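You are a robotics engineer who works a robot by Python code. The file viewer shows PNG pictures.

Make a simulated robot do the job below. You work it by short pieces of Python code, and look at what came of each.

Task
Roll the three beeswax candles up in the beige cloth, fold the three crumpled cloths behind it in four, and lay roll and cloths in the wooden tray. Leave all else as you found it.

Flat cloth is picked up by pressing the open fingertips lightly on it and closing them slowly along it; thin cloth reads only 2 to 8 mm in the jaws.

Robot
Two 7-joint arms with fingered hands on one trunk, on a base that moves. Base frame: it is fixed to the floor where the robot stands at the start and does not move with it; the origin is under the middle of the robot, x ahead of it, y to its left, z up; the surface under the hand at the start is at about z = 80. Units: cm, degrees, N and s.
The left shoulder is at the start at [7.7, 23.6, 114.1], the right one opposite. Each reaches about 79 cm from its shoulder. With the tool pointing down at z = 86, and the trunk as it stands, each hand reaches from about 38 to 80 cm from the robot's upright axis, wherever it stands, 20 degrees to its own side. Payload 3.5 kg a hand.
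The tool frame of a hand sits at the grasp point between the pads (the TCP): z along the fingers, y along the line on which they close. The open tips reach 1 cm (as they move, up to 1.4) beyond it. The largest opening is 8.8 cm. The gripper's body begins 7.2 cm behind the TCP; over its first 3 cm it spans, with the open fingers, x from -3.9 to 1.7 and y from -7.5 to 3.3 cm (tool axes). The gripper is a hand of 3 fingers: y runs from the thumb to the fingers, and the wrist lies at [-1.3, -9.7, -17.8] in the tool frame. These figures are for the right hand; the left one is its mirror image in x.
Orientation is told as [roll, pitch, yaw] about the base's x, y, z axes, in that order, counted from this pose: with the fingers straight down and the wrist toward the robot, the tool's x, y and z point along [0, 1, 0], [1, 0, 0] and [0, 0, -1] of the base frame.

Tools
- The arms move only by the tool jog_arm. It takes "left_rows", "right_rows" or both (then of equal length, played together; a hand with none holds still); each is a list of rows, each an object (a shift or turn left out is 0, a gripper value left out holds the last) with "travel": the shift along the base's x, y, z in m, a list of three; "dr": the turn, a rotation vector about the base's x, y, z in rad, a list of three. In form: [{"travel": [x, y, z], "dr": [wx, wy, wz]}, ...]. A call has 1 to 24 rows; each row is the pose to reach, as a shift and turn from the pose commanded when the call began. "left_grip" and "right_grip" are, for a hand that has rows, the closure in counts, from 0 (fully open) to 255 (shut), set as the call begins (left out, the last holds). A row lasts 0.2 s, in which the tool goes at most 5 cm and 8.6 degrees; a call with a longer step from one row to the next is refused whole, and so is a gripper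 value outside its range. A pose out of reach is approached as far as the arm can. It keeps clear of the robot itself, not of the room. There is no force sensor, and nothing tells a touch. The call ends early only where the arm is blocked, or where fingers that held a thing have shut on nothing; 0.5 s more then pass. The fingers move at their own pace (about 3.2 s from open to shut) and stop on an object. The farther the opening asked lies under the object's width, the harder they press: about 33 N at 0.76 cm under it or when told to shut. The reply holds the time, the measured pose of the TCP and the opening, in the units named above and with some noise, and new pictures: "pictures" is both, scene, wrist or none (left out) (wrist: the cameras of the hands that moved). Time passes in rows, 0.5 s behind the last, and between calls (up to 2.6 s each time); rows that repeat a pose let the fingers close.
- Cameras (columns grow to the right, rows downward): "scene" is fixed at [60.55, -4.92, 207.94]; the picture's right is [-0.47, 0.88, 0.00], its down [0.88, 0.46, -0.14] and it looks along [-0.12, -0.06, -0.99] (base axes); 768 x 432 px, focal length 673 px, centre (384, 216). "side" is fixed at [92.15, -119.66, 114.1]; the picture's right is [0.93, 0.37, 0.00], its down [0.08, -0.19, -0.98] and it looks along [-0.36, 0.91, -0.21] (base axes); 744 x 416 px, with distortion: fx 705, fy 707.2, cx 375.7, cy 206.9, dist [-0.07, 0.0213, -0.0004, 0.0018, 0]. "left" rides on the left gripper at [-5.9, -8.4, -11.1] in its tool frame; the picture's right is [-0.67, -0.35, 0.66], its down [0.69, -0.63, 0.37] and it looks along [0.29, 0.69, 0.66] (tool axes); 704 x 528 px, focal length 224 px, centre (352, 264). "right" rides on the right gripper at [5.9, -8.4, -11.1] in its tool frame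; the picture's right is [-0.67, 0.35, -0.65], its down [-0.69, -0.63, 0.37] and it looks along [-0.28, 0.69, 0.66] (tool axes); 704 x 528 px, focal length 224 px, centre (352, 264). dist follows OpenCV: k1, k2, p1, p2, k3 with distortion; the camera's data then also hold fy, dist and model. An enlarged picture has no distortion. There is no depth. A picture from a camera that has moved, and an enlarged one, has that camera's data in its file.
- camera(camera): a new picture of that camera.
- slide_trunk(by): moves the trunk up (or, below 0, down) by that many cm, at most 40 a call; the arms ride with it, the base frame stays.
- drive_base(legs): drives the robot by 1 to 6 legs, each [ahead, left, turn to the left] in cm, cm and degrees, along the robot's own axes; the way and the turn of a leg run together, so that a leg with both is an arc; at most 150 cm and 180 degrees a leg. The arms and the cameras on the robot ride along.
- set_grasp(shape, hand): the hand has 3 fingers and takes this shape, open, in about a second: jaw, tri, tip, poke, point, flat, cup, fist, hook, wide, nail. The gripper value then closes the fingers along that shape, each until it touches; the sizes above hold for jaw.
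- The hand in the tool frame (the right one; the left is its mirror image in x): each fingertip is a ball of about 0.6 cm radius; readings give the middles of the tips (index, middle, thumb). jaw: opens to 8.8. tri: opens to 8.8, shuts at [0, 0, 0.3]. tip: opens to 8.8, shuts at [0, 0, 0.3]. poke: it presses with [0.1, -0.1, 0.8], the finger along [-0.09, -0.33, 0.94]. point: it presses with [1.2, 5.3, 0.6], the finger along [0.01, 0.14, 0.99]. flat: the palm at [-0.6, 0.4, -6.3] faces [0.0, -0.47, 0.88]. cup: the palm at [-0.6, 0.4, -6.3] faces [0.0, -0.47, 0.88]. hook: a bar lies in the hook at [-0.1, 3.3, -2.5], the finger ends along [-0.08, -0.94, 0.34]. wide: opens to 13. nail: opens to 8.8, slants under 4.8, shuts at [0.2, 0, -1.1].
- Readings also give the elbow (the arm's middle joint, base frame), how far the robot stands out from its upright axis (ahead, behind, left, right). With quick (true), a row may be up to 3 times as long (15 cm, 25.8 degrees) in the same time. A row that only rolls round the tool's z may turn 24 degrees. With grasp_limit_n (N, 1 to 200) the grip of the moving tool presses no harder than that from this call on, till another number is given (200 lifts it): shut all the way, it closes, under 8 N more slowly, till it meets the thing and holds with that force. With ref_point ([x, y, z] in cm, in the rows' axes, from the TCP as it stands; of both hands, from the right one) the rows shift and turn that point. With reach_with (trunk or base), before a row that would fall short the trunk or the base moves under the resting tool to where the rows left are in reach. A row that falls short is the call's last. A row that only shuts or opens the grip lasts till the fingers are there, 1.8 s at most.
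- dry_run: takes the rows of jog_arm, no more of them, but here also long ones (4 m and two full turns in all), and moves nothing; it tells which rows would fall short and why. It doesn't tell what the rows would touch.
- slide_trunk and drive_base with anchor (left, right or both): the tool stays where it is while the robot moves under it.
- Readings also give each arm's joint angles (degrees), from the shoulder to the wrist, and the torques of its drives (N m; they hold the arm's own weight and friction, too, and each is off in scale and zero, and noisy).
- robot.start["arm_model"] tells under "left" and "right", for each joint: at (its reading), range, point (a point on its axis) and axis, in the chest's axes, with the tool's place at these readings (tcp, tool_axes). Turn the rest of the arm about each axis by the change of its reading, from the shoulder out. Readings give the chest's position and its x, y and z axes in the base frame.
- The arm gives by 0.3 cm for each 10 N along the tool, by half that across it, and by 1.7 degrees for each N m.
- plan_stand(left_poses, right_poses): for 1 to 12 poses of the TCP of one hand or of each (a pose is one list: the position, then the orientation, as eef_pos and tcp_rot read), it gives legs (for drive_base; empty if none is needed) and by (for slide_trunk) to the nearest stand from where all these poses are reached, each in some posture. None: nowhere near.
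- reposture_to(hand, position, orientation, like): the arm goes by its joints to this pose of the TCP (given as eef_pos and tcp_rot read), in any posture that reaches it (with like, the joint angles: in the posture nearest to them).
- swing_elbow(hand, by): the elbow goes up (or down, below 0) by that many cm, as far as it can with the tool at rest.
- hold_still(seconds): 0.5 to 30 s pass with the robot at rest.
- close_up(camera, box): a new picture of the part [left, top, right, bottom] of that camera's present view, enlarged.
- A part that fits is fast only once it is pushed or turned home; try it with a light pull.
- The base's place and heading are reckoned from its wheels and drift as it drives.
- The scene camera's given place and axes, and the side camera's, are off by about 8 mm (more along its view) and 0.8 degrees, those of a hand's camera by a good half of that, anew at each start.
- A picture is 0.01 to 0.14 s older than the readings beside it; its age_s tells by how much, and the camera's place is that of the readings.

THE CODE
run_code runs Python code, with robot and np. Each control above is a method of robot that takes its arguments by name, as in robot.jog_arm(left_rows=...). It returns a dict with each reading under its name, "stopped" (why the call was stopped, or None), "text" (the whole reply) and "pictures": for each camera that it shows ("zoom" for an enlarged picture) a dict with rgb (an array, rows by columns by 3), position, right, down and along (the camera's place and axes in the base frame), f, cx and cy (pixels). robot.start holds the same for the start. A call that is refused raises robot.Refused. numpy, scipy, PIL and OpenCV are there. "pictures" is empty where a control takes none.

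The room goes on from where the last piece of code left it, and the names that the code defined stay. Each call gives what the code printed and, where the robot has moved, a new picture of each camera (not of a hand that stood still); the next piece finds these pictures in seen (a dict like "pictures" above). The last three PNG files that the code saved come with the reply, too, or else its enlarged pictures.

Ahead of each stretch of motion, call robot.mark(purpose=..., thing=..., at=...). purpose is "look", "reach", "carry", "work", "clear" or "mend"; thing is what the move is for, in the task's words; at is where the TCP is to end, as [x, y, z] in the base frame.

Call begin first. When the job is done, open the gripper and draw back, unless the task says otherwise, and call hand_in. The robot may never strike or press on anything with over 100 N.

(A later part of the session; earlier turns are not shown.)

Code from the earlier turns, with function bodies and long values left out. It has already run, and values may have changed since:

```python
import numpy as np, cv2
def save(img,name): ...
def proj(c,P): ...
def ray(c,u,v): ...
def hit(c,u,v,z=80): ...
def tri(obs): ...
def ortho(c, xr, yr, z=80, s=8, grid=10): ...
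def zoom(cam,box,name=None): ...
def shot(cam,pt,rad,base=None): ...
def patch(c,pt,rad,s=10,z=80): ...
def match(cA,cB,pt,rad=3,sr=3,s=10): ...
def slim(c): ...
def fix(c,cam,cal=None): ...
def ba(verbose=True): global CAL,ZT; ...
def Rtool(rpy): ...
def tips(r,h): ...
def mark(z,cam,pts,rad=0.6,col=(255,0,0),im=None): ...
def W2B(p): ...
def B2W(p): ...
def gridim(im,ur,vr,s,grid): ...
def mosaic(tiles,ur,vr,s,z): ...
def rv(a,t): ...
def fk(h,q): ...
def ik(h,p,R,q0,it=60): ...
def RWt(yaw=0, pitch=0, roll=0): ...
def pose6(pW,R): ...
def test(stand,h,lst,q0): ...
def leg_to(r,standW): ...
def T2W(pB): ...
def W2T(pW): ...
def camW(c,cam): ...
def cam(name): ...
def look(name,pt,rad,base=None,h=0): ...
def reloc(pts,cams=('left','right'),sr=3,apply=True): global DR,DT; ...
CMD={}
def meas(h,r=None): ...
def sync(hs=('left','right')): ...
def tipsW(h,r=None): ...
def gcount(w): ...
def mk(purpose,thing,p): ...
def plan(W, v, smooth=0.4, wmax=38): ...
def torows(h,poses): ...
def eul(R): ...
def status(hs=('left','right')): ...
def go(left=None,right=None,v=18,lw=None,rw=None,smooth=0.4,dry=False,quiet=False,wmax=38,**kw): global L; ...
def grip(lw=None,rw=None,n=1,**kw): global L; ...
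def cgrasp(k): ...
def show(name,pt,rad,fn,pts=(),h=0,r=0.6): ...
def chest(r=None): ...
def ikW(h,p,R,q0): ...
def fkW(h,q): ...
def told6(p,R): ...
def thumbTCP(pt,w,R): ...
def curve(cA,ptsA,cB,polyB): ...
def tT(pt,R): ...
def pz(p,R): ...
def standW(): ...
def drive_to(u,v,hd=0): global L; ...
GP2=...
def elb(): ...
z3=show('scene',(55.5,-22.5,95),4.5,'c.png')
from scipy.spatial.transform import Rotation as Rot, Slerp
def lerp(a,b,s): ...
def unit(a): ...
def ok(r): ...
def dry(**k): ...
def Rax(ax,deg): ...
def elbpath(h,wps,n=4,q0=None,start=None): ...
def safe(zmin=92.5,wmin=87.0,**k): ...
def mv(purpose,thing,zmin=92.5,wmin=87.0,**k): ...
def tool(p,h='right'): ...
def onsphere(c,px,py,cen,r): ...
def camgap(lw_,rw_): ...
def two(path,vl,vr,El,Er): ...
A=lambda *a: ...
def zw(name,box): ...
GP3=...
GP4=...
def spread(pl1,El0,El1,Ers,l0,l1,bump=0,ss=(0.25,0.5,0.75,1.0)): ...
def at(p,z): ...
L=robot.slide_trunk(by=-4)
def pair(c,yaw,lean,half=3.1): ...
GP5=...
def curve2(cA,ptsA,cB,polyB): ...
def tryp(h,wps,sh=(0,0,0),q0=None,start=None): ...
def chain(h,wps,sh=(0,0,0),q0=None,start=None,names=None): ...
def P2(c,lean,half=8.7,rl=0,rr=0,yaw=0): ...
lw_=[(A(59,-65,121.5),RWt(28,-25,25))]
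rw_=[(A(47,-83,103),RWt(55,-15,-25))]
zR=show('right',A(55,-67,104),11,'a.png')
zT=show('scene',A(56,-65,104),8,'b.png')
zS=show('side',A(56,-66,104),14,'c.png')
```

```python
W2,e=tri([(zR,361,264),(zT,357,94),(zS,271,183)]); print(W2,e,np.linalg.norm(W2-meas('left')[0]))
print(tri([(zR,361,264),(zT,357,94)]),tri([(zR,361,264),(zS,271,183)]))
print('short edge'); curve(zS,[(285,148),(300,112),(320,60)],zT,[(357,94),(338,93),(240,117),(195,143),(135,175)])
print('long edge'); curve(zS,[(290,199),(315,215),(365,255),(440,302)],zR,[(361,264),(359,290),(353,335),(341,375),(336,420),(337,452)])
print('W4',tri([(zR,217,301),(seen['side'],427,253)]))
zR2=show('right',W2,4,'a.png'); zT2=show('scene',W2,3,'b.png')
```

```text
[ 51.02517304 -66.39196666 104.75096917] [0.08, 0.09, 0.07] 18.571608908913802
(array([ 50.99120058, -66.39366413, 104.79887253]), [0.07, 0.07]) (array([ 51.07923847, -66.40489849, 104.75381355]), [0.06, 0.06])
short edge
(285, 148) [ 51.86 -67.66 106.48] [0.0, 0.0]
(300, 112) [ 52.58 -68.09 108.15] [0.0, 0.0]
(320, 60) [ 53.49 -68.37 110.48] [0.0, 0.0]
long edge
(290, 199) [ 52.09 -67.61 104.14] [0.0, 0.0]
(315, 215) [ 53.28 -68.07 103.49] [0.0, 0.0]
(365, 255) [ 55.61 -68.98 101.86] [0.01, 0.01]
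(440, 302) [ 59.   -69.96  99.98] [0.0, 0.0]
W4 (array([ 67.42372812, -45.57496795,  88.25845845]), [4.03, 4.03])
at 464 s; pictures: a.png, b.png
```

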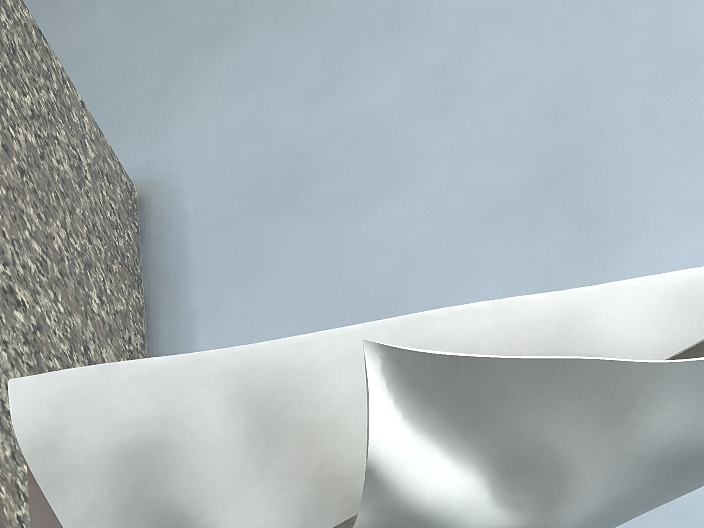

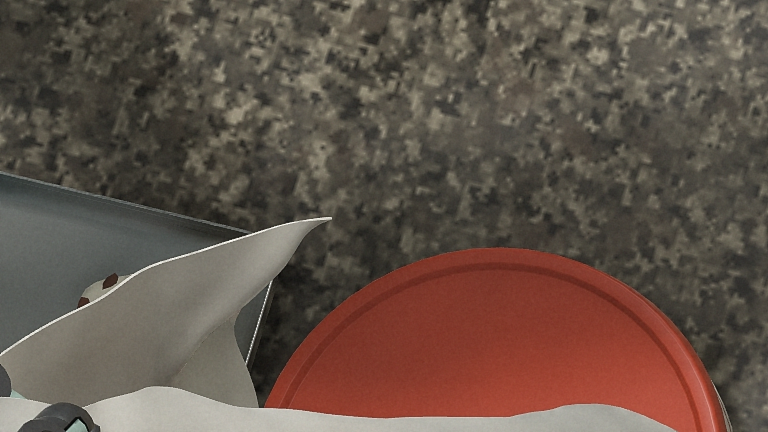

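```python
Rg=RWt(58,0,-70); pg=A(52.7,-67.7,105.2); zt=Rg[:,2]
rw_=[(A(44.5,-70,106.5),RWt(58,-3,-55)),(pg-7*zt,Rg),(pg-3.5*zt,Rg),(pg,Rg)]
print([w[0].round(1) for w in rw_], camgap([CMD['left']]*4,rw_))
mv('reach','white cloth',right=rw_,v=[15,12,9,5],rw=3.4)
print('W2 in tool',tool(W2))
zR=show('right',pg,4,'a.png'); zT=show('scene',pg,4,'b.png'); zS=show('side',pg,5,'c.png')
```

```text
[array([ 44.5, -70. , 106.5]), array([ 47.1, -64.2, 107.6]), array([ 49.9, -66. , 106.4]), array([ 52.7, -67.7, 105.2])] [(31.3, 22.8, 32.0), (32.4, 24.8, 32.1), (30.5, 23.6, 30.6), (29.0, 22.9, 29.3)]
right lowest elbow [  36. -114.  114.] wrist [ 34. -67. 112.] ikerr 0.0 q [121, 22, -83, 103, 71, -114, 64]
dry OK
t 468.7 15 rows
right at [ 52.82 -67.58 105.13] rpy [-69.9   0.2  58.1] err [ 0.12  0.12 -0.07] 0.3 w 3.42 q [122, 22, -83, 103, 71, -114, 64]
elbows [ 33. -54. 127.] [ 37. -95. 118.]
W2 in tool [ 1.09  0.06 -1.89]
at 470 s; pictures: scene, right, side, a.png, b.png, c.png
```

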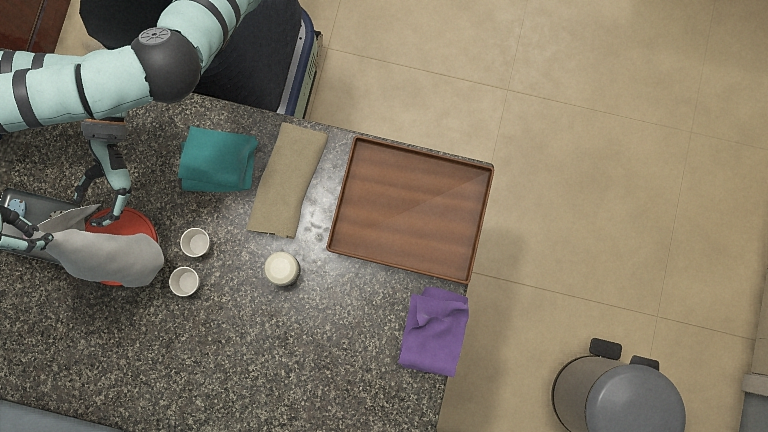

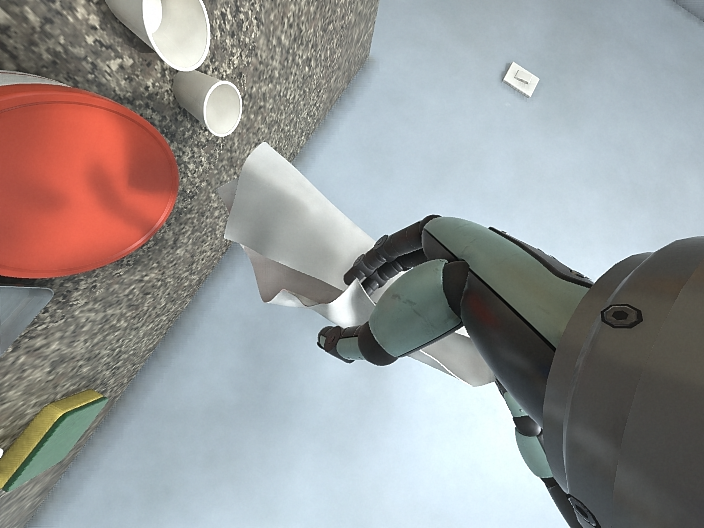

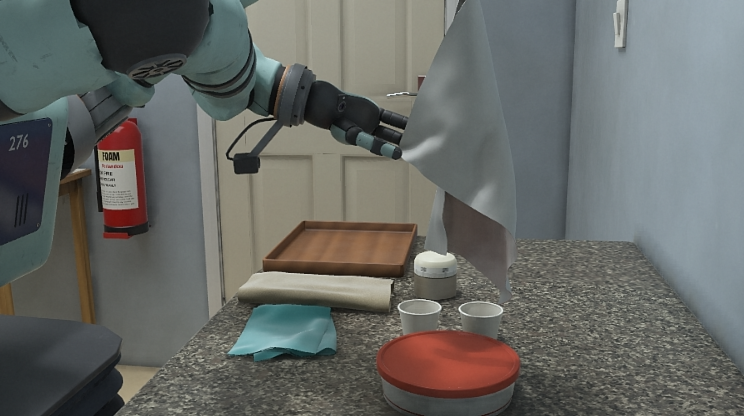

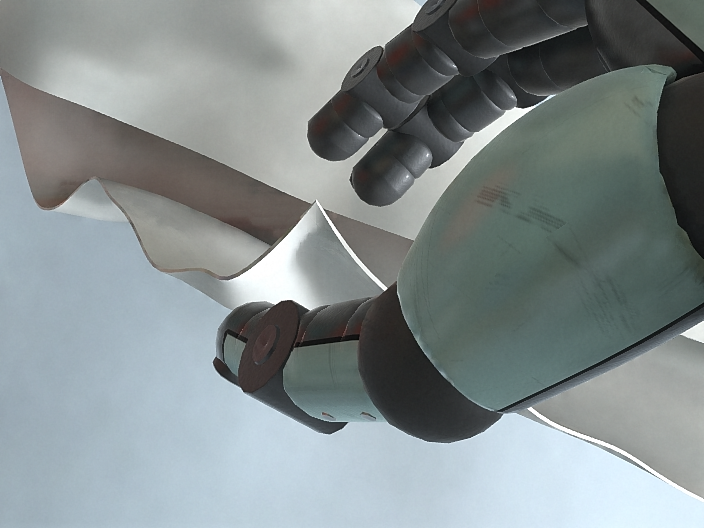

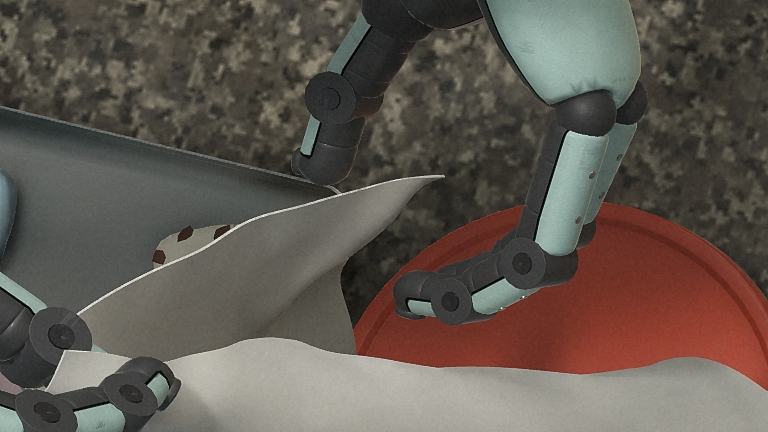

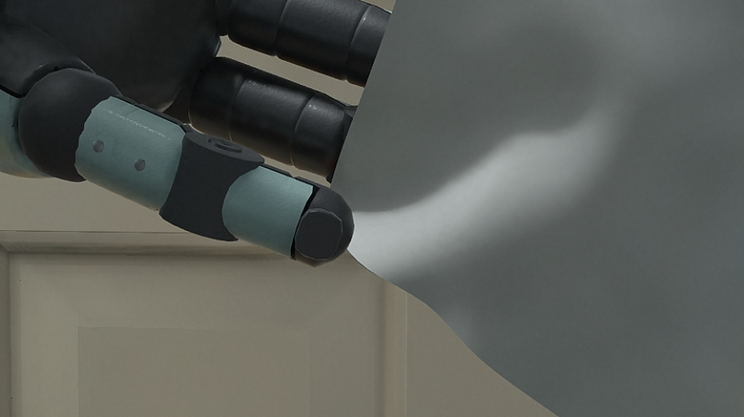

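```python
mk('reach','white cloth',pg)
go(right=[(pg,Rg)],v=[('t',1.0)],rw=0,grasp_limit_n=16)
zR=show('right',pg,4,'a.png'); zT=show('scene',pg,4,'b.png'); zS=show('side',pg,5,'c.png')
```

```text
t 473.6 7 rows
right at [ 52.71 -67.68 105.2 ] rpy [-69.9   0.1  58.1] err [ 0.01  0.02 -0.  ] 0.2 w 0.0 q [122, 22, -83, 103, 71, -114, 64]
at 474 s; pictures: scene, right, side, a.png, b.png, c.png
```

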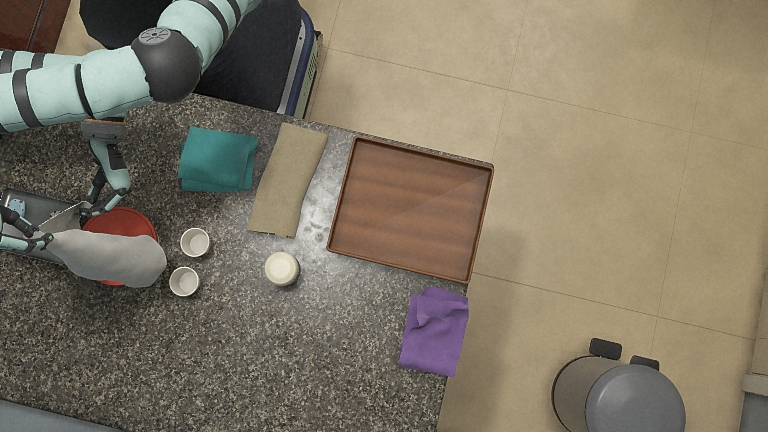

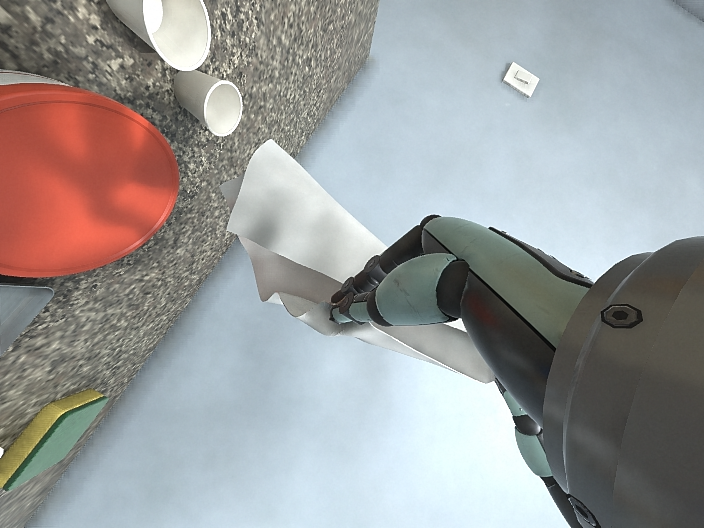

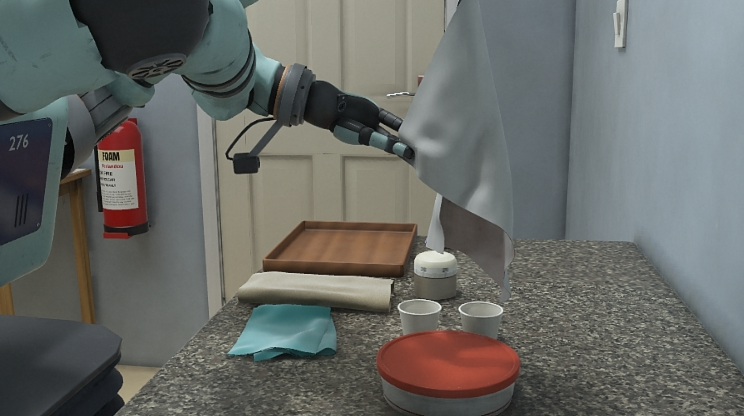

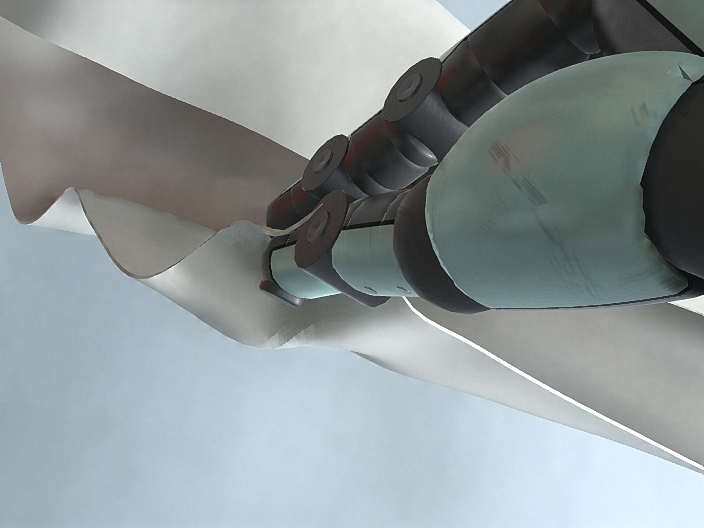

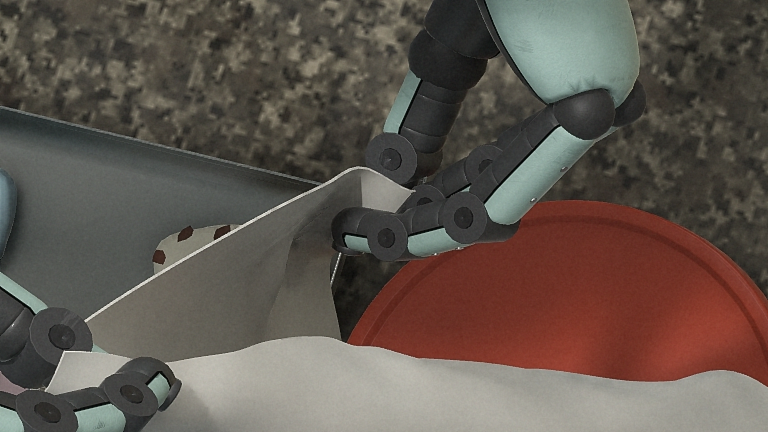

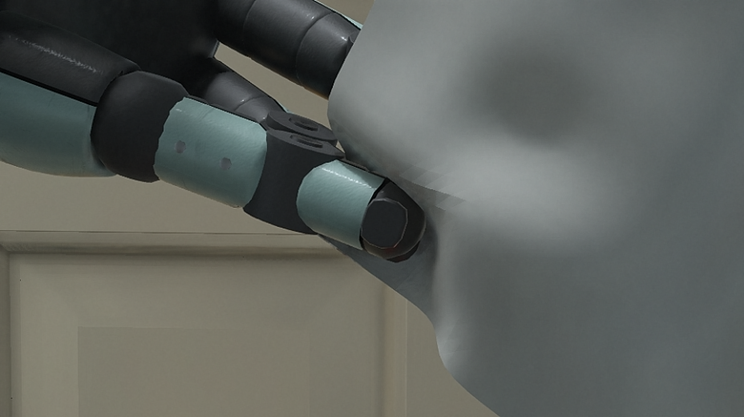

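```python
def armpts(h,p,R,q):
    q,err,pts=ikW(h,p,R,q); sx=1 if h=='right' else -1
    P=[(lerp(pts[3],pts[5],s),4.5) for s in np.linspace(0,1,8)]+[(lerp(pts[1],pts[3],s),5) for s in np.linspace(0.4,1,5)]
    P+=[(p+R@np.array(a),r) for a,r in [((0,0,0),1.2),((0,0,-3),2.5),((0,0,-7),3),((-sx,-3,-10),3.8),((-1.2*sx,-6,-14),4.3),((5.9*sx,-8.4,-11.1),2.5)]]
    return q,P,pts
def gap2(lw_,rw_,sh=(0,0,0),n=4,verbose=True):
    sh=np.array(sh,float); ql=np.array(L['left_joint angles'],float); qr=np.array(L['right_joint angles'],float)
    pl,Rl=CMD['left']; pr,Rr=CMD['right']; out=[]
    for (a,Ra),(b,Rb) in zip(lw_,rw_):
        a=a-sh;b=b-sh; m=99
        for s in np.linspace(0,1,n+1)[1:]:
            ql,PA,ptl=armpts('left',lerp(pl,a,s),Slerp([0,1],Rot.from_matrix([Rl,Ra]))(s).as_matrix(),ql)
            qr,PB,ptr=armpts('right',lerp(pr,b,s),Slerp([0,1],Rot.from_matrix([Rr,Rb]))(s).as_matrix(),qr)
            m=min(m,min(np.linalg.norm(x-y)-r1-r2 for x,r1 in PA for y,r2 in PB))
        if verbose: print('gap',round(m,1),'L',(a+sh).round(),ql.round().astype(int).tolist(),(ptl[3]+sh).round(),'R',(b+sh).round(),qr.round().astype(int).tolist(),(ptr[3]+sh).round())
        pl,Rl,pr,Rr=a,Ra,b,Rb; out.append(m)
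    return out
def mkspread(sh=A(0,0,0)):
    pl0=CMD['left'][0]+sh; pr0=CMD['right'][0]+sh; d0=unit(pl0-pr0); d1=A(1,0,0); ang=np.arccos(d0@d1)
    pl1=A(45.5,-70,112); lw_=[];rw_=[]
    for s,sp,el,er,ln in [(0.12,0.15,(-10,-20,20),(60,0,-64),17.2),(0.35,0.4,(-48,-10,12),(68,0,-52),17.0),(0.68,0.72,(-76,-3,5),(80,0,-33),17.0),(1,1,(-90,0,0),(90,0,-12),17.2)]:
        d=(np.sin((1-s)*ang)*d0+np.sin(s*ang)*d1)/np.sin(ang); pl=lerp(pl0,pl1,sp)
        lw_.append((pl,RWt(*el))); rw_.append((pl-ln*d,RWt(*er)))
    return lw_,rw_
lw_,rw_=mkspread(A(-11,0,0)); gap2(lw_,rw_,(-11,0,0))
```

```text
gap 8.4 L [ 48. -66. 120.] [113, 49, -49, 95, 95, -129, 89] [ 25. -44. 119.] R [ 39. -68. 105.] [122, 26, -80, 109, 76, -114, 66] [ 27. -97. 119.]
gap 8.1 L [ 47. -67. 118.] [100, 48, -29, 88, 109, -110, 41] [ 26. -42. 113.] R [ 35. -69. 106.] [120, 33, -72, 118, 82, -105, 62] [  27. -101.  119.]
gap 9.0 L [ 46. -69. 115.] [101, 42, -27, 72, 131, -119, 16] [ 27. -45. 112.] R [ 30. -70. 108.] [116, 41, -59, 119, 99, -92, 46] [  26. -105.  119.]
gap 10.4 L [ 46. -70. 112.] [102, 37, -30, 62, 143, -128, 9] [ 28. -48. 112.] R [ 28. -70. 112.] [114, 42, -51, 106, 126, -89, 29] [  26. -106.  118.]
at 474 s; pictures: none, as the robot has not moved
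```

```python
mk('carry','white cloth',CMD['right'][0]+A(-11,0,0))
drive_to(-12,-76.9,0); sync(); status()
print(GP4,GP5,GP3,GP2)
lw_,rw_=mkspread(); g=gap2(lw_,rw_)
if min(g)>4: mv('work','white cloth',left=lw_,right=rw_,v=10)
zS=show('side',A(37,-70,98),17,'a.png')
```

```text
[-10.910074347688306, -0.03153401752219545, 0.06314569003223158]
None 475.4 (array([-12.24259241, -77.20217592]), np.float64(0.03685430996776806))
left at [ 48.34 -64.95 121.36] rpy [ 25.1 -25.   27.9] err [0. 0. 0.] 0.0 w 0.0 q [138, 36, -88, 71, 124, -154, 133]
right at [ 42.05 -67.82 105.1 ] rpy [-69.9   0.2  57.9] err [0. 0. 0.] 0.0 w 0.0 q [122, 22, -83, 103, 71, -114, 64]
[(30, -56), (37, -56), (44, -56), (30, -64), (37, -64), (44, -64), (30, -71), (37, -71), (44, -71), (30, -80), (38, -80), (45, -81), (30, -90), (38, -90), (45, -90), (53, -48), (61, -48), (67, -53), (68, -62), (84, -58), (68, -78)] [(53, -48), (61, -48), (67, -53), (62, -32), (68, -40), (76, -40), (68, -62), (84, -58), (84, -68), (84, -45), (44, -71), (37, -71), (38, -80), (45, -81), (68, -78), (38, -90), (45, -90), (30, -80)] [(54, -20), (54, -30), (62, -22), (70, -24), (53, -48), (61, -48), (67, -53), (62, -32), (68, -40), (76, -40), (68, -62), (84, -58), (84, -68), (84, -45), (44, -71), (37, -71), (38, -80), (45, -81), (68, -78)] [(54, -10), (54, -20), (54, -30), (62, -12), (62, -22), (70, -12), (70, -24), (53, -48), (61, -48), (67, -53), (62, -32), (68, -62), (84, -58), (44, -71), (37, -71)]
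gap 8.5 L [ 48. -66. 120.] [113, 49, -49, 95, 95, -129, 89] [ 26. -44. 119.] R [ 40. -68. 105.] [122, 26, -80, 109, 75, -113, 66] [ 27. -97. 119.]
gap 8.1 L [ 47. -67. 118.] [100, 49, -30, 89, 109, -110, 41] [ 26. -42. 113.] R [ 35. -69. 106.] [120, 33, -72, 118, 82, -105, 62] [  27. -101.  119.]
gap 9.0 L [ 46. -69. 115.] [101, 42, -28, 72, 131, -118, 17] [ 27. -45. 112.] R [ 31. -70. 108.] [116, 41, -59, 119, 99, -92, 46] [  27. -105.  119.]
gap 10.4 L [ 46. -70. 112.] [102, 38, -30, 63, 143, -127, 9] [ 28. -47. 112.] R [ 28. -70. 112.] [114, 42, -51, 106, 126, -89, 29] [  27. -106.  118.]
left lowest elbow [ 28. -47. 112.] wrist [ 47. -60. 130.] ikerr 0.0 q [102, 38, -30, 63, 143, -127, 9]
right lowest elbow [ 27. -96. 118.] wrist [ 23. -68. 113.] ikerr 0.0 q [114, 42, -51, 106, 126, -89, 29]
dry OK
t 480.1 20 rows
left at [ 45.43 -70.04 112.06] rpy [  0.1  -0.2 -89.9] err [-0.07 -0.04  0.06] 0.3 w 0.0 q [103, 40, -34, 65, 145, -123, 7]
right at [ 28.25 -70.02 112.08] rpy [-12.2  -0.2  90. ] err [-0.05 -0.02  0.08] 0.3 w 0.0 q [115, 42, -50, 106, 126, -89, 29]
elbows [ 28. -46. 113.] [  26. -106.  119.]
at 480 s; pictures: scene, right, left, side, a.png
```

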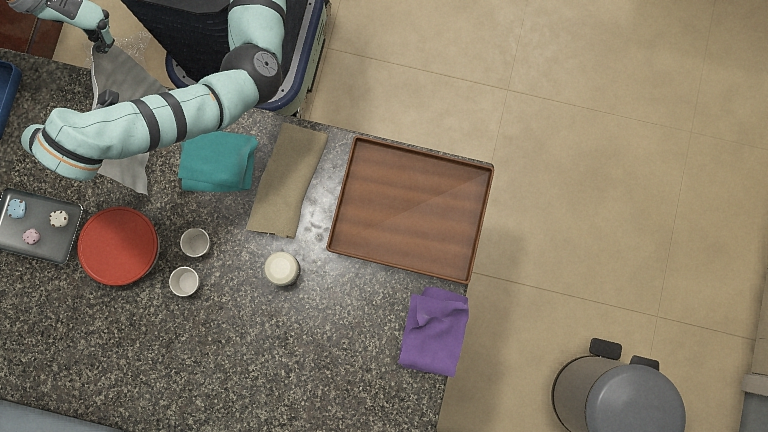

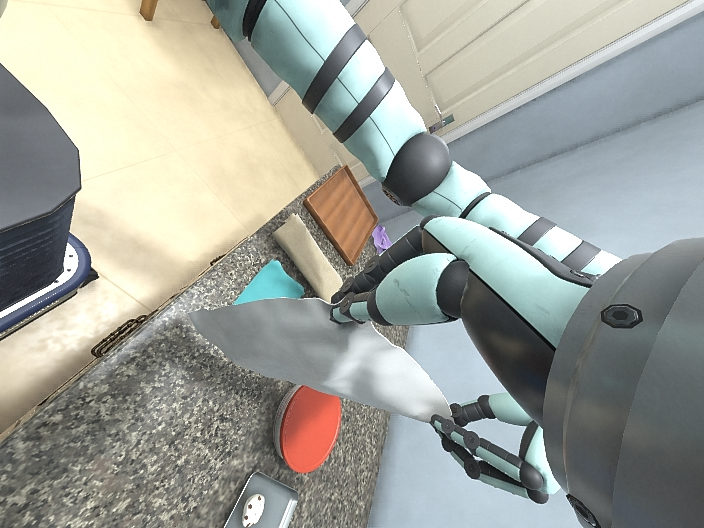

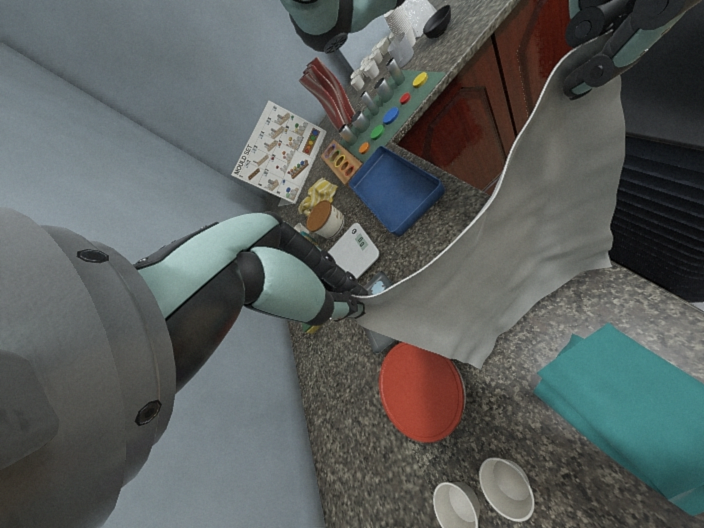

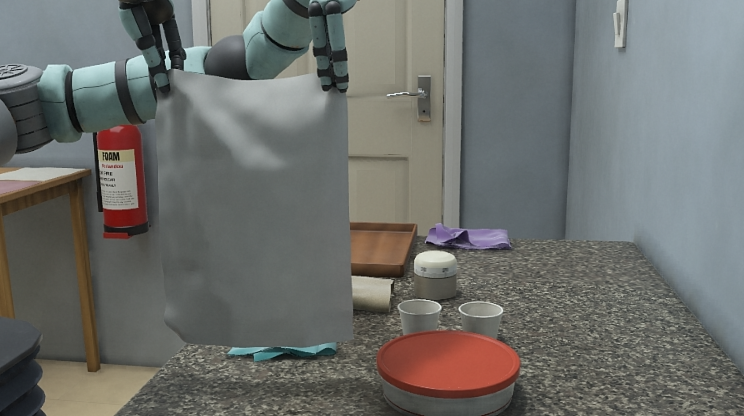

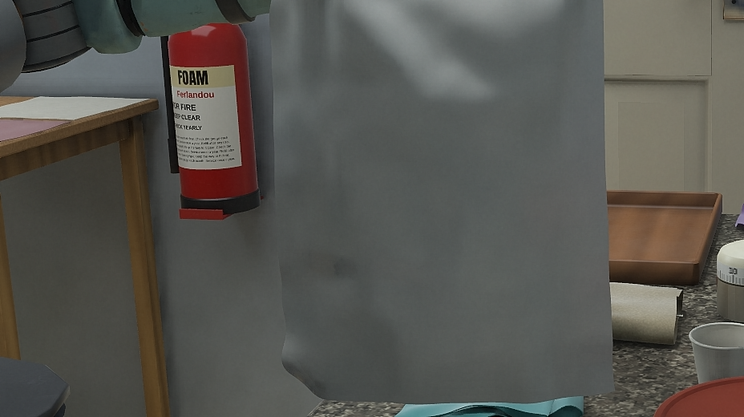

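```python
reloc([(30,-80),(38,-80),(45,-81),(30,-90),(38,-90),(45,-90),(53,-48),(61,-48),(67,-53),(68,-62),(68,-78),(47,-62),(46,-56)]); sync(); status()
cL=cam('left'); cS=cam('side'); cT=cam('scene'); cR=cam('right')
zL=zw('left',[440,220,640,370]); save(zL['rgb'],'a.png')
zS=zw('side',[150,280,370,403]); save(zS['rgb'],'b.png')
zT=zw('scene',[0,40,240,175]); save(zT['rgb'],'c.png')
```

```text
left (68, -62) 0.97 [-0.18 -0.12]
left (68, -78) 0.97 [-0.2  -0.11]
right (30, -80) 0.92 [-0.13  0.18]
right (38, -80) 0.97 [-0.12  0.2 ]
right (45, -81) 0.98 [-0.12  0.21]
right (68, -78) 0.94 [-0.12  0.23]
turn -0.2652286665627237 res [0.09861015 0.20084886] 0.0938020617587595
left at [ 45.31 -69.91 112.06] rpy [  0.1  -0.2 -90.1] err [0. 0. 0.] 0.0 w 0.0 q [103, 40, -34, 65, 145, -123, 7]
right at [ 28.14 -69.81 112.08] rpy [-12.2  -0.2  89.8] err [0. 0. 0.] 0.0 w 0.0 q [115, 42, -50, 106, 126, -89, 29]
at 482 s; pictures: a.png, b.png, c.png
```

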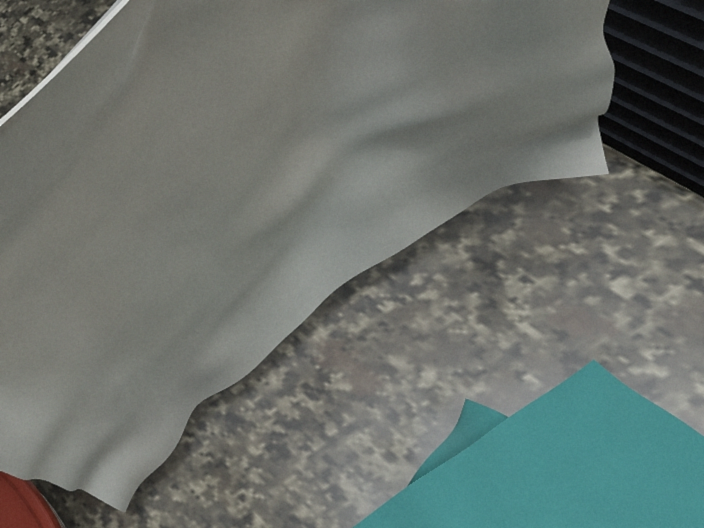

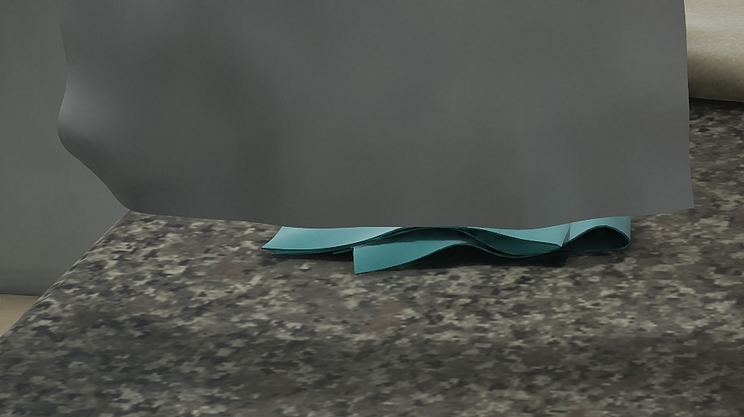

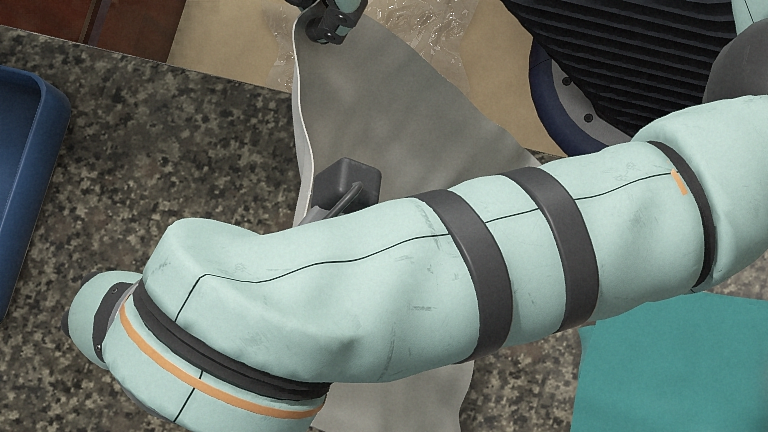

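```python
print('W4',tri([(zL,126,512),(zS,694,207)]))
print('hem'); curve(zL,[(198,405),(250,370),(340,285),(420,238),(505,186)],zS,[(694,207),(600,216),(500,225),(400,228),(280,225),(130,208),(90,170)])
for z in (85,86,87): print(hit(zL,608,174,z).round(1), proj(zS,hit(zL,608,174,z)).round(), proj(cT,hit(zL,608,174,z)).round())
# bin
print('bin rim corner',tri([(cL,398,228),(cT,0,135)]), [hit(cL,438,181,z).round(1) for z in (82,84,86)], [hit(zT,40,80,z).round(1) for z in (82,84,86)])
z1=show('side',A(28.5,-70,112),3.5,'a.png'); z2=show('side',A(45,-70,112),3.5,'b.png')
z3=zw('left',[330,240,430,330]); save(z3['rgb'],'c.png')
```

```text
W4 (array([ 46.98880303, -67.67777313,  84.13351027]), [0.03, 0.03])
hem
(198, 405) [ 41.93 -69.36  84.05] [0.01, 0.01]
(250, 370) [ 39.52 -69.37  83.78] [0.01, 0.01]
(340, 285) [ 34.86 -69.97  83.81] [0.01, 0.01]
(420, 238) [ 31.72 -69.72  83.78] [0.02, 0.02]
(505, 186) [ 28.65 -69.48  83.86] [0.01, 0.01]
[ 27.  -67.8  85. ] [108. 155.] [173.  95.]
[ 27.3 -67.6  86. ] [117. 125.] [172.  96.]
[ 27.6 -67.4  87. ] [127.  95.] [171.  96.]
bin rim corner (array([ 41.80569692, -97.79275323,  84.8419796 ]), [0.36, 0.36]) [array([  27.7, -102.4,   82. ]), array([  28.2, -100.3,   84. ]), array([ 28.8, -98.3,  86. ])] [array([  27.7, -101.4,   82. ]), array([  28.2, -100.1,   84. ]), array([ 28.6, -98.8,  86. ])]
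Traceback (most recent call last):
  File "code199", line 6, in <module>
    z1=show('side',A(28.5,-70,112),3.5,'a.png'); z2=show('side',A(45,-70,112),3.5,'b.png')
  File "code15", line 6, in show
    z=look(name,pt,rad,h=h);im=z['rgb'].copy()
                               ~^^^^^^^
TypeError: 'NoneType' object is not subscriptable
at 482 s; pictures: none, as the robot has not moved
```

```python
z1=show('side',A(28.5,-70,112),3.5,'a.png',h=2.5); z2=show('side',A(45,-70,112),3.5,'b.png',h=2.5)
z3=zw('left',[330,240,430,330]); save(z3['rgb'],'c.png')
def onv(c,px,py,v):
    d=ray(c,px,py); return c['position']+d*(v-c['position'][1])/d[1]
```

```text
at 482 s; pictures: a.png, b.png, c.png
```

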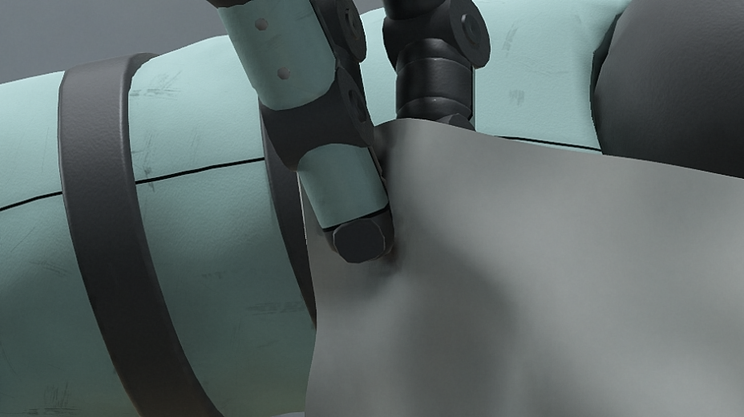

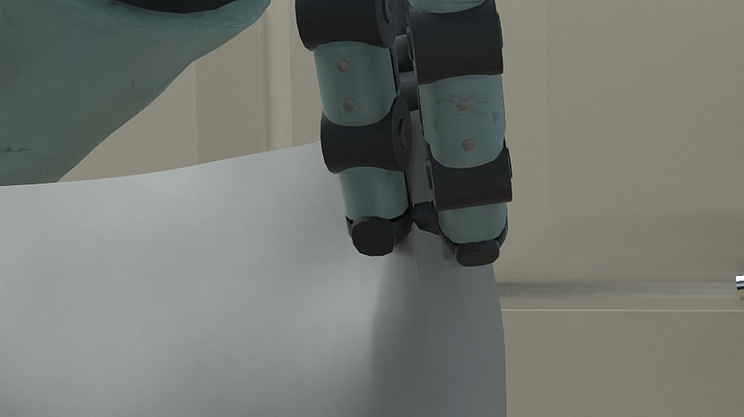

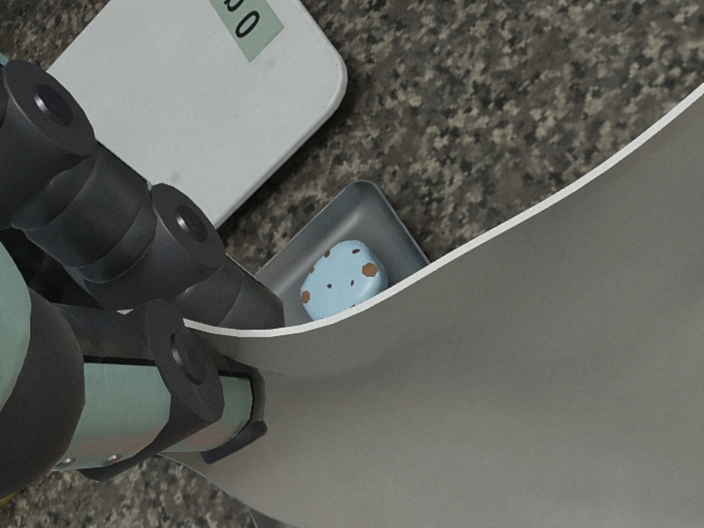

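```python
def PW(v,z,lean,half=8.78,uc=36.8): return P2(A(uc,v,z),lean,half,0,-10)
seq=[PW(-70.5,109.3,0),PW(-75,106.8,3),PW(-82,102.6,3),PW(-92.3,93.6,0)]
lw_=[s[0] for s in seq]; rw_=[s[1] for s in seq]
back=[PW(-88,93.2,-10),PW(-83,92,-18),PW(-78,88.8,-24),PW(-74.6,84.8,-28),PW(-73.4,82.2,-30)]
g=gap2(lw_+[s[0] for s in back],rw_+[s[1] for s in back])
print(safe(left=lw_,right=rw_,v=[9,8,9,9]))
```

```text
gap 10.4 L [ 46. -70. 109.] [99, 39, -34, 66, 141, -120, 5] [ 28. -46. 111.] R [ 28. -70. 109.] [110, 42, -51, 109, 125, -88, 29] [  27. -107.  116.]
gap 10.4 L [ 46. -75. 107.] [100, 32, -36, 65, 134, -118, 6] [ 29. -50. 110.] R [ 28. -75. 107.] [101, 51, -47, 119, 123, -84, 25] [  26. -112.  113.]
gap 10.4 L [ 46. -82. 103.] [99, 22, -38, 60, 123, -110, 3] [ 29. -55. 108.] R [ 28. -82. 103.] [87, 62, -41, 127, 124, -82, 17] [  22. -119.  109.]
gap 10.4 L [ 46. -92.  94.] [97, 5, -39, 44, 107, -92, -11] [ 27. -63. 105.] R [ 28. -92.  94.] [59, 78, -32, 133, 123, -75, -6] [  13. -127.  105.]
gap 10.4 L [ 46. -88.  93.] [85, 15, -35, 62, 108, -89, -12] [ 28. -56. 100.] R [ 28. -88.  93.] [77, 67, -46, 132, 117, -87, 13] [  19. -122.  106.]
gap 10.4 L [ 46. -83.  92.] [75, 21, -29, 72, 112, -87, -17] [ 26. -51.  96.] R [ 28. -83.  92.] [88, 53, -58, 128, 114, -96, 27] [  24. -115.  107.]
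gap 10.4 L [ 46. -78.  89.] [65, 25, -24, 76, 116, -86, -26] [ 24. -47.  92.] R [ 28. -78.  89.] [93, 40, -66, 120, 110, -100, 34] [  27. -108.  107.]
gap 10.4 L [ 46. -75.  85.] [58, 26, -20, 74, 120, -87, -35] [ 22. -46.  89.] R [ 28. -75.  85.] [93, 30, -72, 112, 105, -101, 36] [  28. -104.  105.]
gap 10.4 L [ 46. -73.  82.] [55, 25, -19, 72, 121, -87, -41] [ 21. -46.  88.] R [ 28. -73.  82.] [92, 26, -75, 108, 102, -101, 36] [  28. -102.  103.]
left lowest elbow [ 27. -63. 105.] wrist [ 47. -83. 111.] ikerr 0.0 q [97, 5, -39, 44, 107, -92, -11]
right lowest elbow [  13. -127.  105.] wrist [  26. -102.  111.] ikerr 0.0 q [59, 78, -32, 133, 123, -75, -6]
dry OK
True
at 482 s; pictures: scene, side
```

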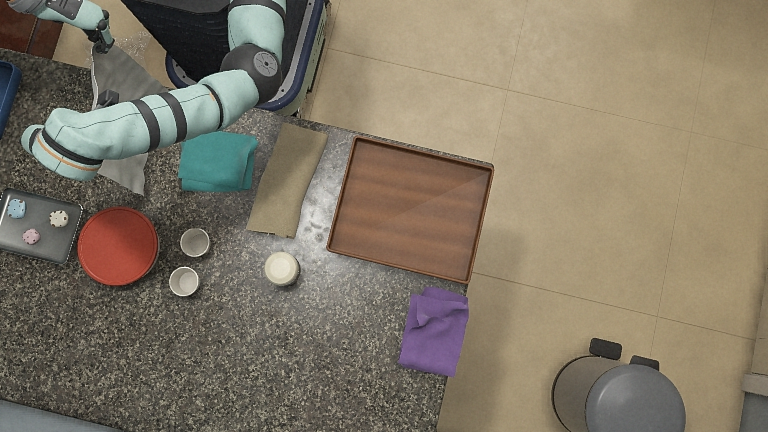

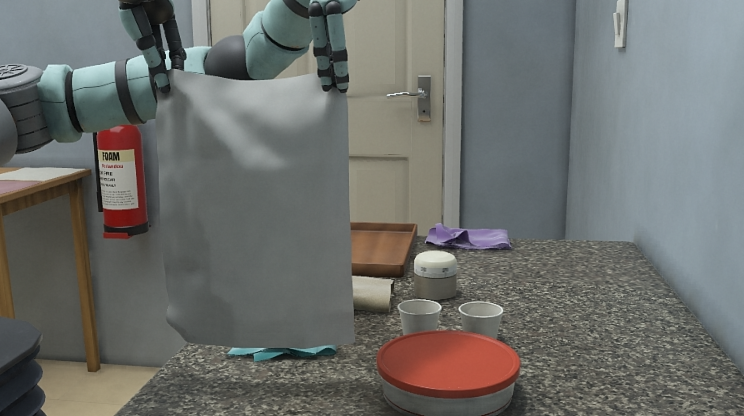

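```python
print([hit(cL,*p,80.07).round() for p in [(400,140),(450,90),(520,20)]])
edge=[hit(cL,*p,80.07) for p in [(450,90),(520,20)]]
if max(e[1] for e in edge)<-134:
    mv('work','white cloth: lay its lower half flat',left=lw_,right=rw_,v=[9,8,9,9])
    zs_=show('scene',(37,-78,80.3),13,'a.png')
    ur=(24,50); vr=(-92,-64)
    im=ortho(zs_,ur,vr,z=80.3,s=24,grid=0); save(gridim(im,ur,vr,24,2),'b.png')
    zl=show('left',(37,-76,80.3),10,'c.png')
```

```text
[array([  23., -130.,   80.]), array([   5., -127.,   80.]), array([ -15., -124.,   80.])]
at 482 s; pictures: none, as the robot has not moved
```

```python
print([hit(cL,*p,80.07).round() for p in [(420,80),(398,83),(375,110),(400,45)]])
mv('work','white cloth: lay its lower half flat',left=lw_,right=rw_,v=[9,8,9,9])
zs_=show('scene',(37,-78,80.3),13,'a.png')
ur=(24,50); vr=(-92,-64)
im=ortho(zs_,ur,vr,z=80.3,s=24,grid=0); save(gridim(im,ur,vr,24,2),'b.png')
zl=show('left',(37,-76,80.3),10,'c.png')
```

```text
[array([   3., -145.,   80.]), array([   5., -157.,   80.]), array([  17., -158.,   80.]), array([ -11., -179.,   80.])]
left lowest elbow [ 27. -63. 105.] wrist [ 47. -83. 111.] ikerr 0.0 q [97, 5, -39, 44, 107, -92, -11]
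right lowest elbow [  13. -127.  105.] wrist [  26. -102.  111.] ikerr 0.0 q [59, 78, -32, 133, 123, -75, -6]
dry OK
t 486.3 19 rows
left at [ 45.58 -92.37  93.57] rpy [ -0.2   0.3 -89.9] err [ 0.   -0.07 -0.03] 0.4 w 0.0 q [98, 6, -40, 46, 108, -92, -10]
right at [ 27.95 -92.3   93.59] rpy [-9.9  0.  89.8] err [-0.07 -0.   -0.01] 0.2 w 0.0 q [60, 78, -32, 134, 123, -75, -5]
elbows [ 27. -62. 105.] [  12. -127.  106.]
at 486 s; pictures: scene, right, left, side, a.png, b.png, c.png
```

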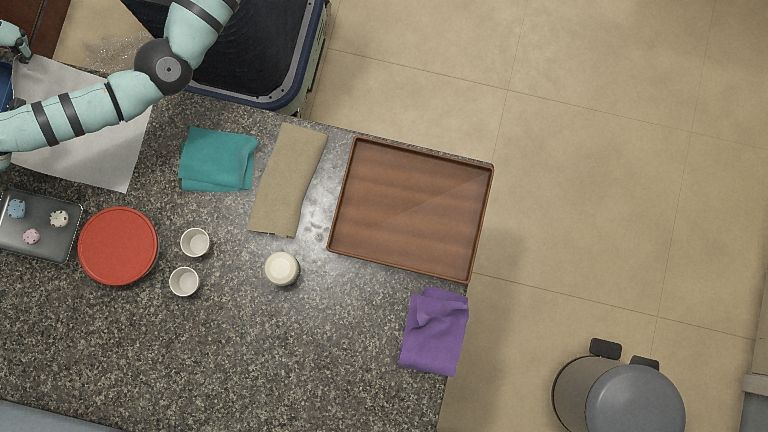

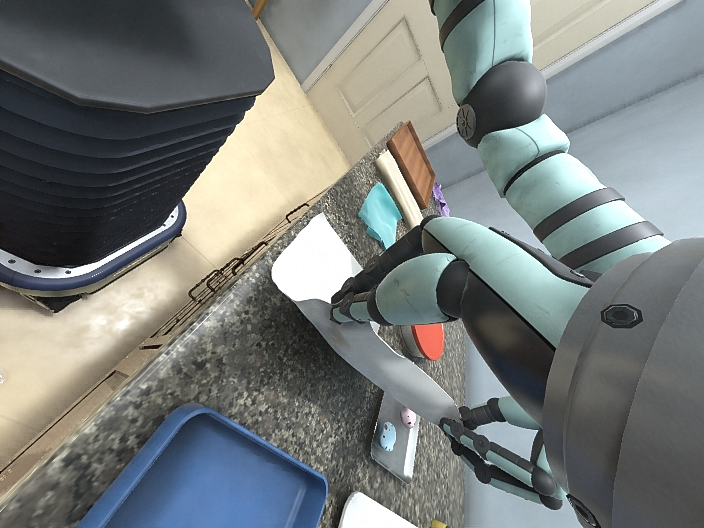

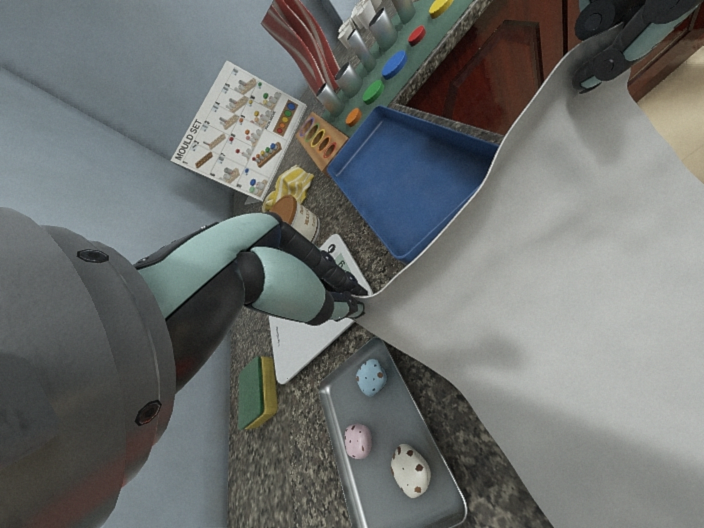

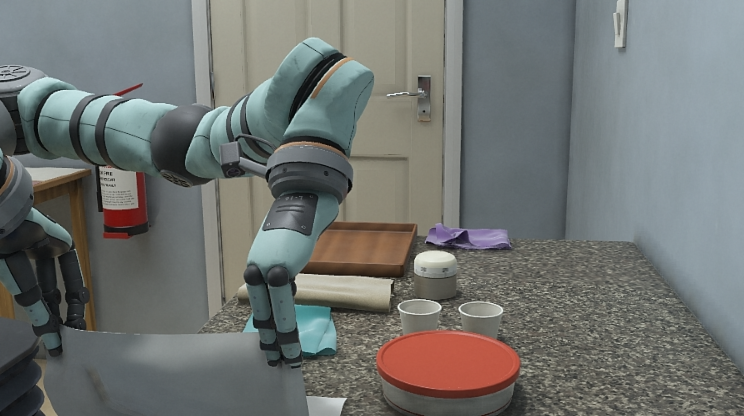

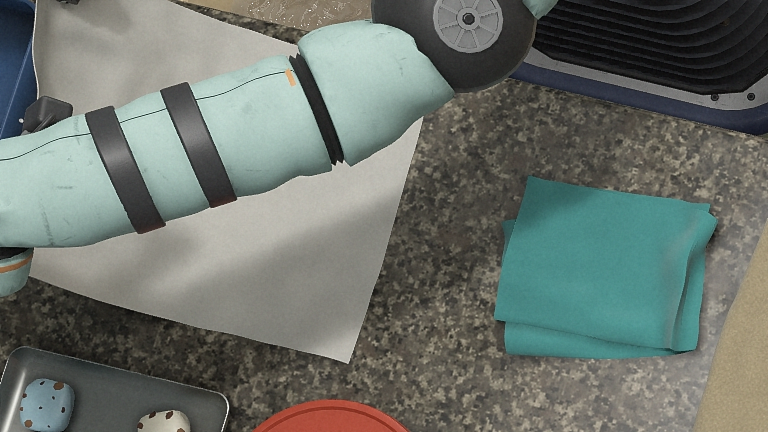

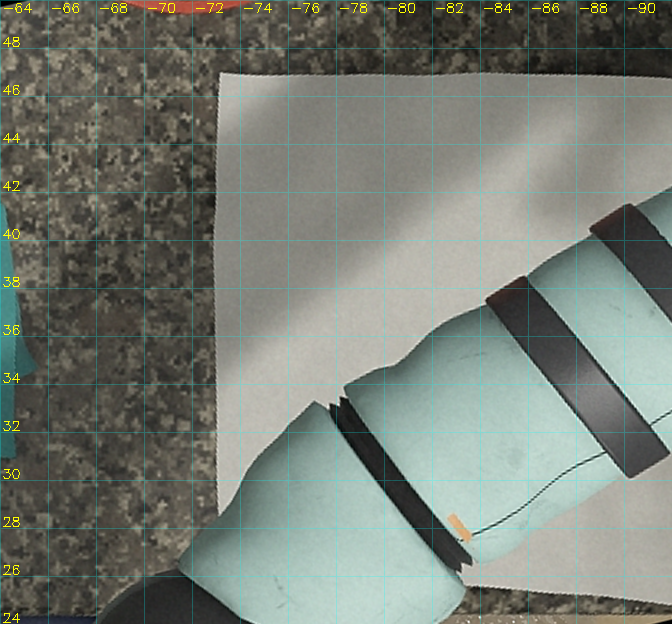

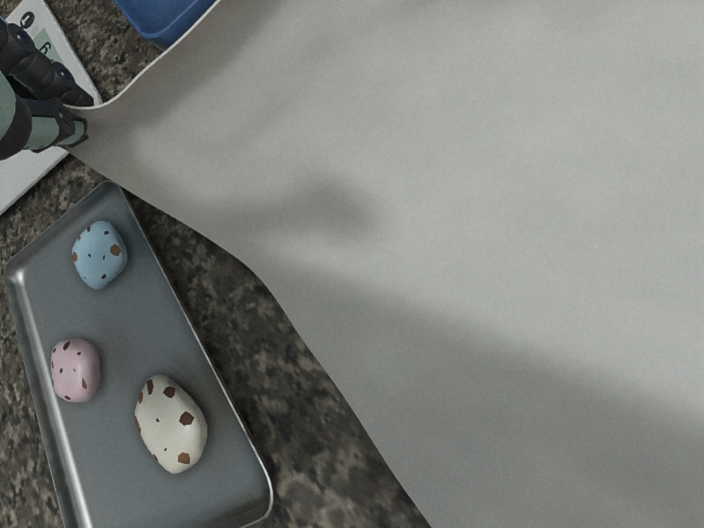

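```python
zr=show('right',(28,-75,80.2),4,'a.png')
print(hit(seen['right'],321,213,80.2).round(2), hit(seen['right'],272,268,80.2).round(2))
back=[PW(-88.5,93.2,-8),PW(-84.5,92,-14),PW(-80,88.8,-20),PW(-77,84.8,-24),PW(-75.9,82.2,-25)]
g=gap2([s[0] for s in back],[s[1] for s in back])
# with the left elbow swung up
def swung(h,by):
    q=np.array(L[h+'_joint angles'],float); p,R=CMD[h]; _,_,pts=ikW(h,p,R,q); z0=pts[3][2]
    for k in range(200):
        pp,RR,P,axs=fk(h,q); J=np.concatenate([np.cross(axs,pp-P).T,20*axs.T]); n=np.linalg.svd(J)[2][-1]
        qa,_,pa=ikW(h,p,R,q+n); qb,_,pb=ikW(h,p,R,q-n)
        q,pts=(qa,pa) if (pa[3][2]-pb[3][2])*by>0 else (qb,pb)
        if abs(pts[3][2]-z0)>=abs(by): break
    return q,pts
for by in (3,5):
    q,pts=swung('left',by); print(by,q.round(),pts[3].round()); chain('left',[s[0] for s in back],q0=q)
```

```text
[ 42.39 -65.01  80.2 ] [ 45.67 -77.89  80.2 ]
gap 10.4 L [ 46. -88.  93.] [87, 14, -37, 61, 109, -89, -11] [ 28. -57. 101.] R [ 28. -88.  93.] [75, 68, -44, 133, 117, -85, 11] [  18. -123.  106.]
gap 10.4 L [ 46. -84.  92.] [79, 20, -33, 70, 111, -87, -15] [ 27. -52.  97.] R [ 28. -84.  92.] [84, 58, -54, 130, 113, -92, 22] [  23. -118.  106.]
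gap 10.4 L [ 46. -80.  89.] [69, 24, -28, 75, 114, -86, -23] [ 25. -49.  93.] R [ 28. -80.  89.] [89, 45, -63, 124, 108, -96, 30] [  26. -112.  105.]
gap 10.4 L [ 46. -77.  85.] [62, 25, -25, 74, 116, -85, -32] [ 23. -47.  90.] R [ 28. -77.  85.] [89, 36, -69, 117, 102, -98, 33] [  27. -107.  103.]
gap 10.4 L [ 46. -76.  82.] [59, 24, -23, 72, 116, -85, -37] [ 22. -47.  89.] R [ 28. -76.  82.] [87, 33, -71, 114, 99, -98, 33] [  27. -106.  102.]
3 [103.  11. -59.  45. 124. -81. -16.] [ 28. -61. 108.]
l 0 [ 46. -88.  93.] err 0.0 q [95, 22, -56, 61, 123, -75, -17] elb [ 29. -55. 105.] wr [ 47. -76. 109.]
l 1 [ 46. -84.  92.] err 0.0 q [87, 29, -52, 70, 123, -71, -22] elb [ 28. -50. 102.] wr [ 47. -71. 107.]
l 2 [ 46. -80.  89.] err 0.0 q [77, 34, -47, 75, 126, -69, -31] elb [ 26. -45.  98.] wr [ 47. -65. 102.]
l 3 [ 46. -77.  85.] err 0.0 q [69, 35, -44, 74, 128, -68, -40] elb [ 24. -43.  95.] wr [ 47. -61.  97.]
l 4 [ 46. -76.  82.] err 0.0 q [65, 35, -43, 72, 129, -69, -45] elb [ 23. -43.  93.] wr [ 47. -60.  94.]
5 [108.  14. -72.  45. 135. -74. -20.] [ 28. -61. 110.]
l 0 [ 46. -88.  93.] err 0.0 q [101, 25, -69, 61, 133, -66, -23] elb [ 29. -54. 108.] wr [ 47. -76. 109.]
l 1 [ 46. -84.  92.] err 0.0 q [93, 33, -65, 70, 133, -62, -28] elb [ 28. -49. 106.] wr [ 47. -71. 107.]
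l 2 [ 46. -80.  89.] err 0.0 q [83, 39, -60, 75, 135, -59, -38] elb [ 27. -44. 102.] wr [ 47. -65. 102.]
l 3 [ 46. -77.  85.] err 0.0 q [74, 40, -56, 75, 138, -60, -47] elb [ 25. -42.  98.] wr [ 47. -61.  97.]
l 4 [ 46. -76.  82.] err 0.0 q [71, 40, -55, 73, 139, -60, -52] elb [ 24. -42.  96.] wr [ 47. -60.  94.]
at 486 s; pictures: a.png
```

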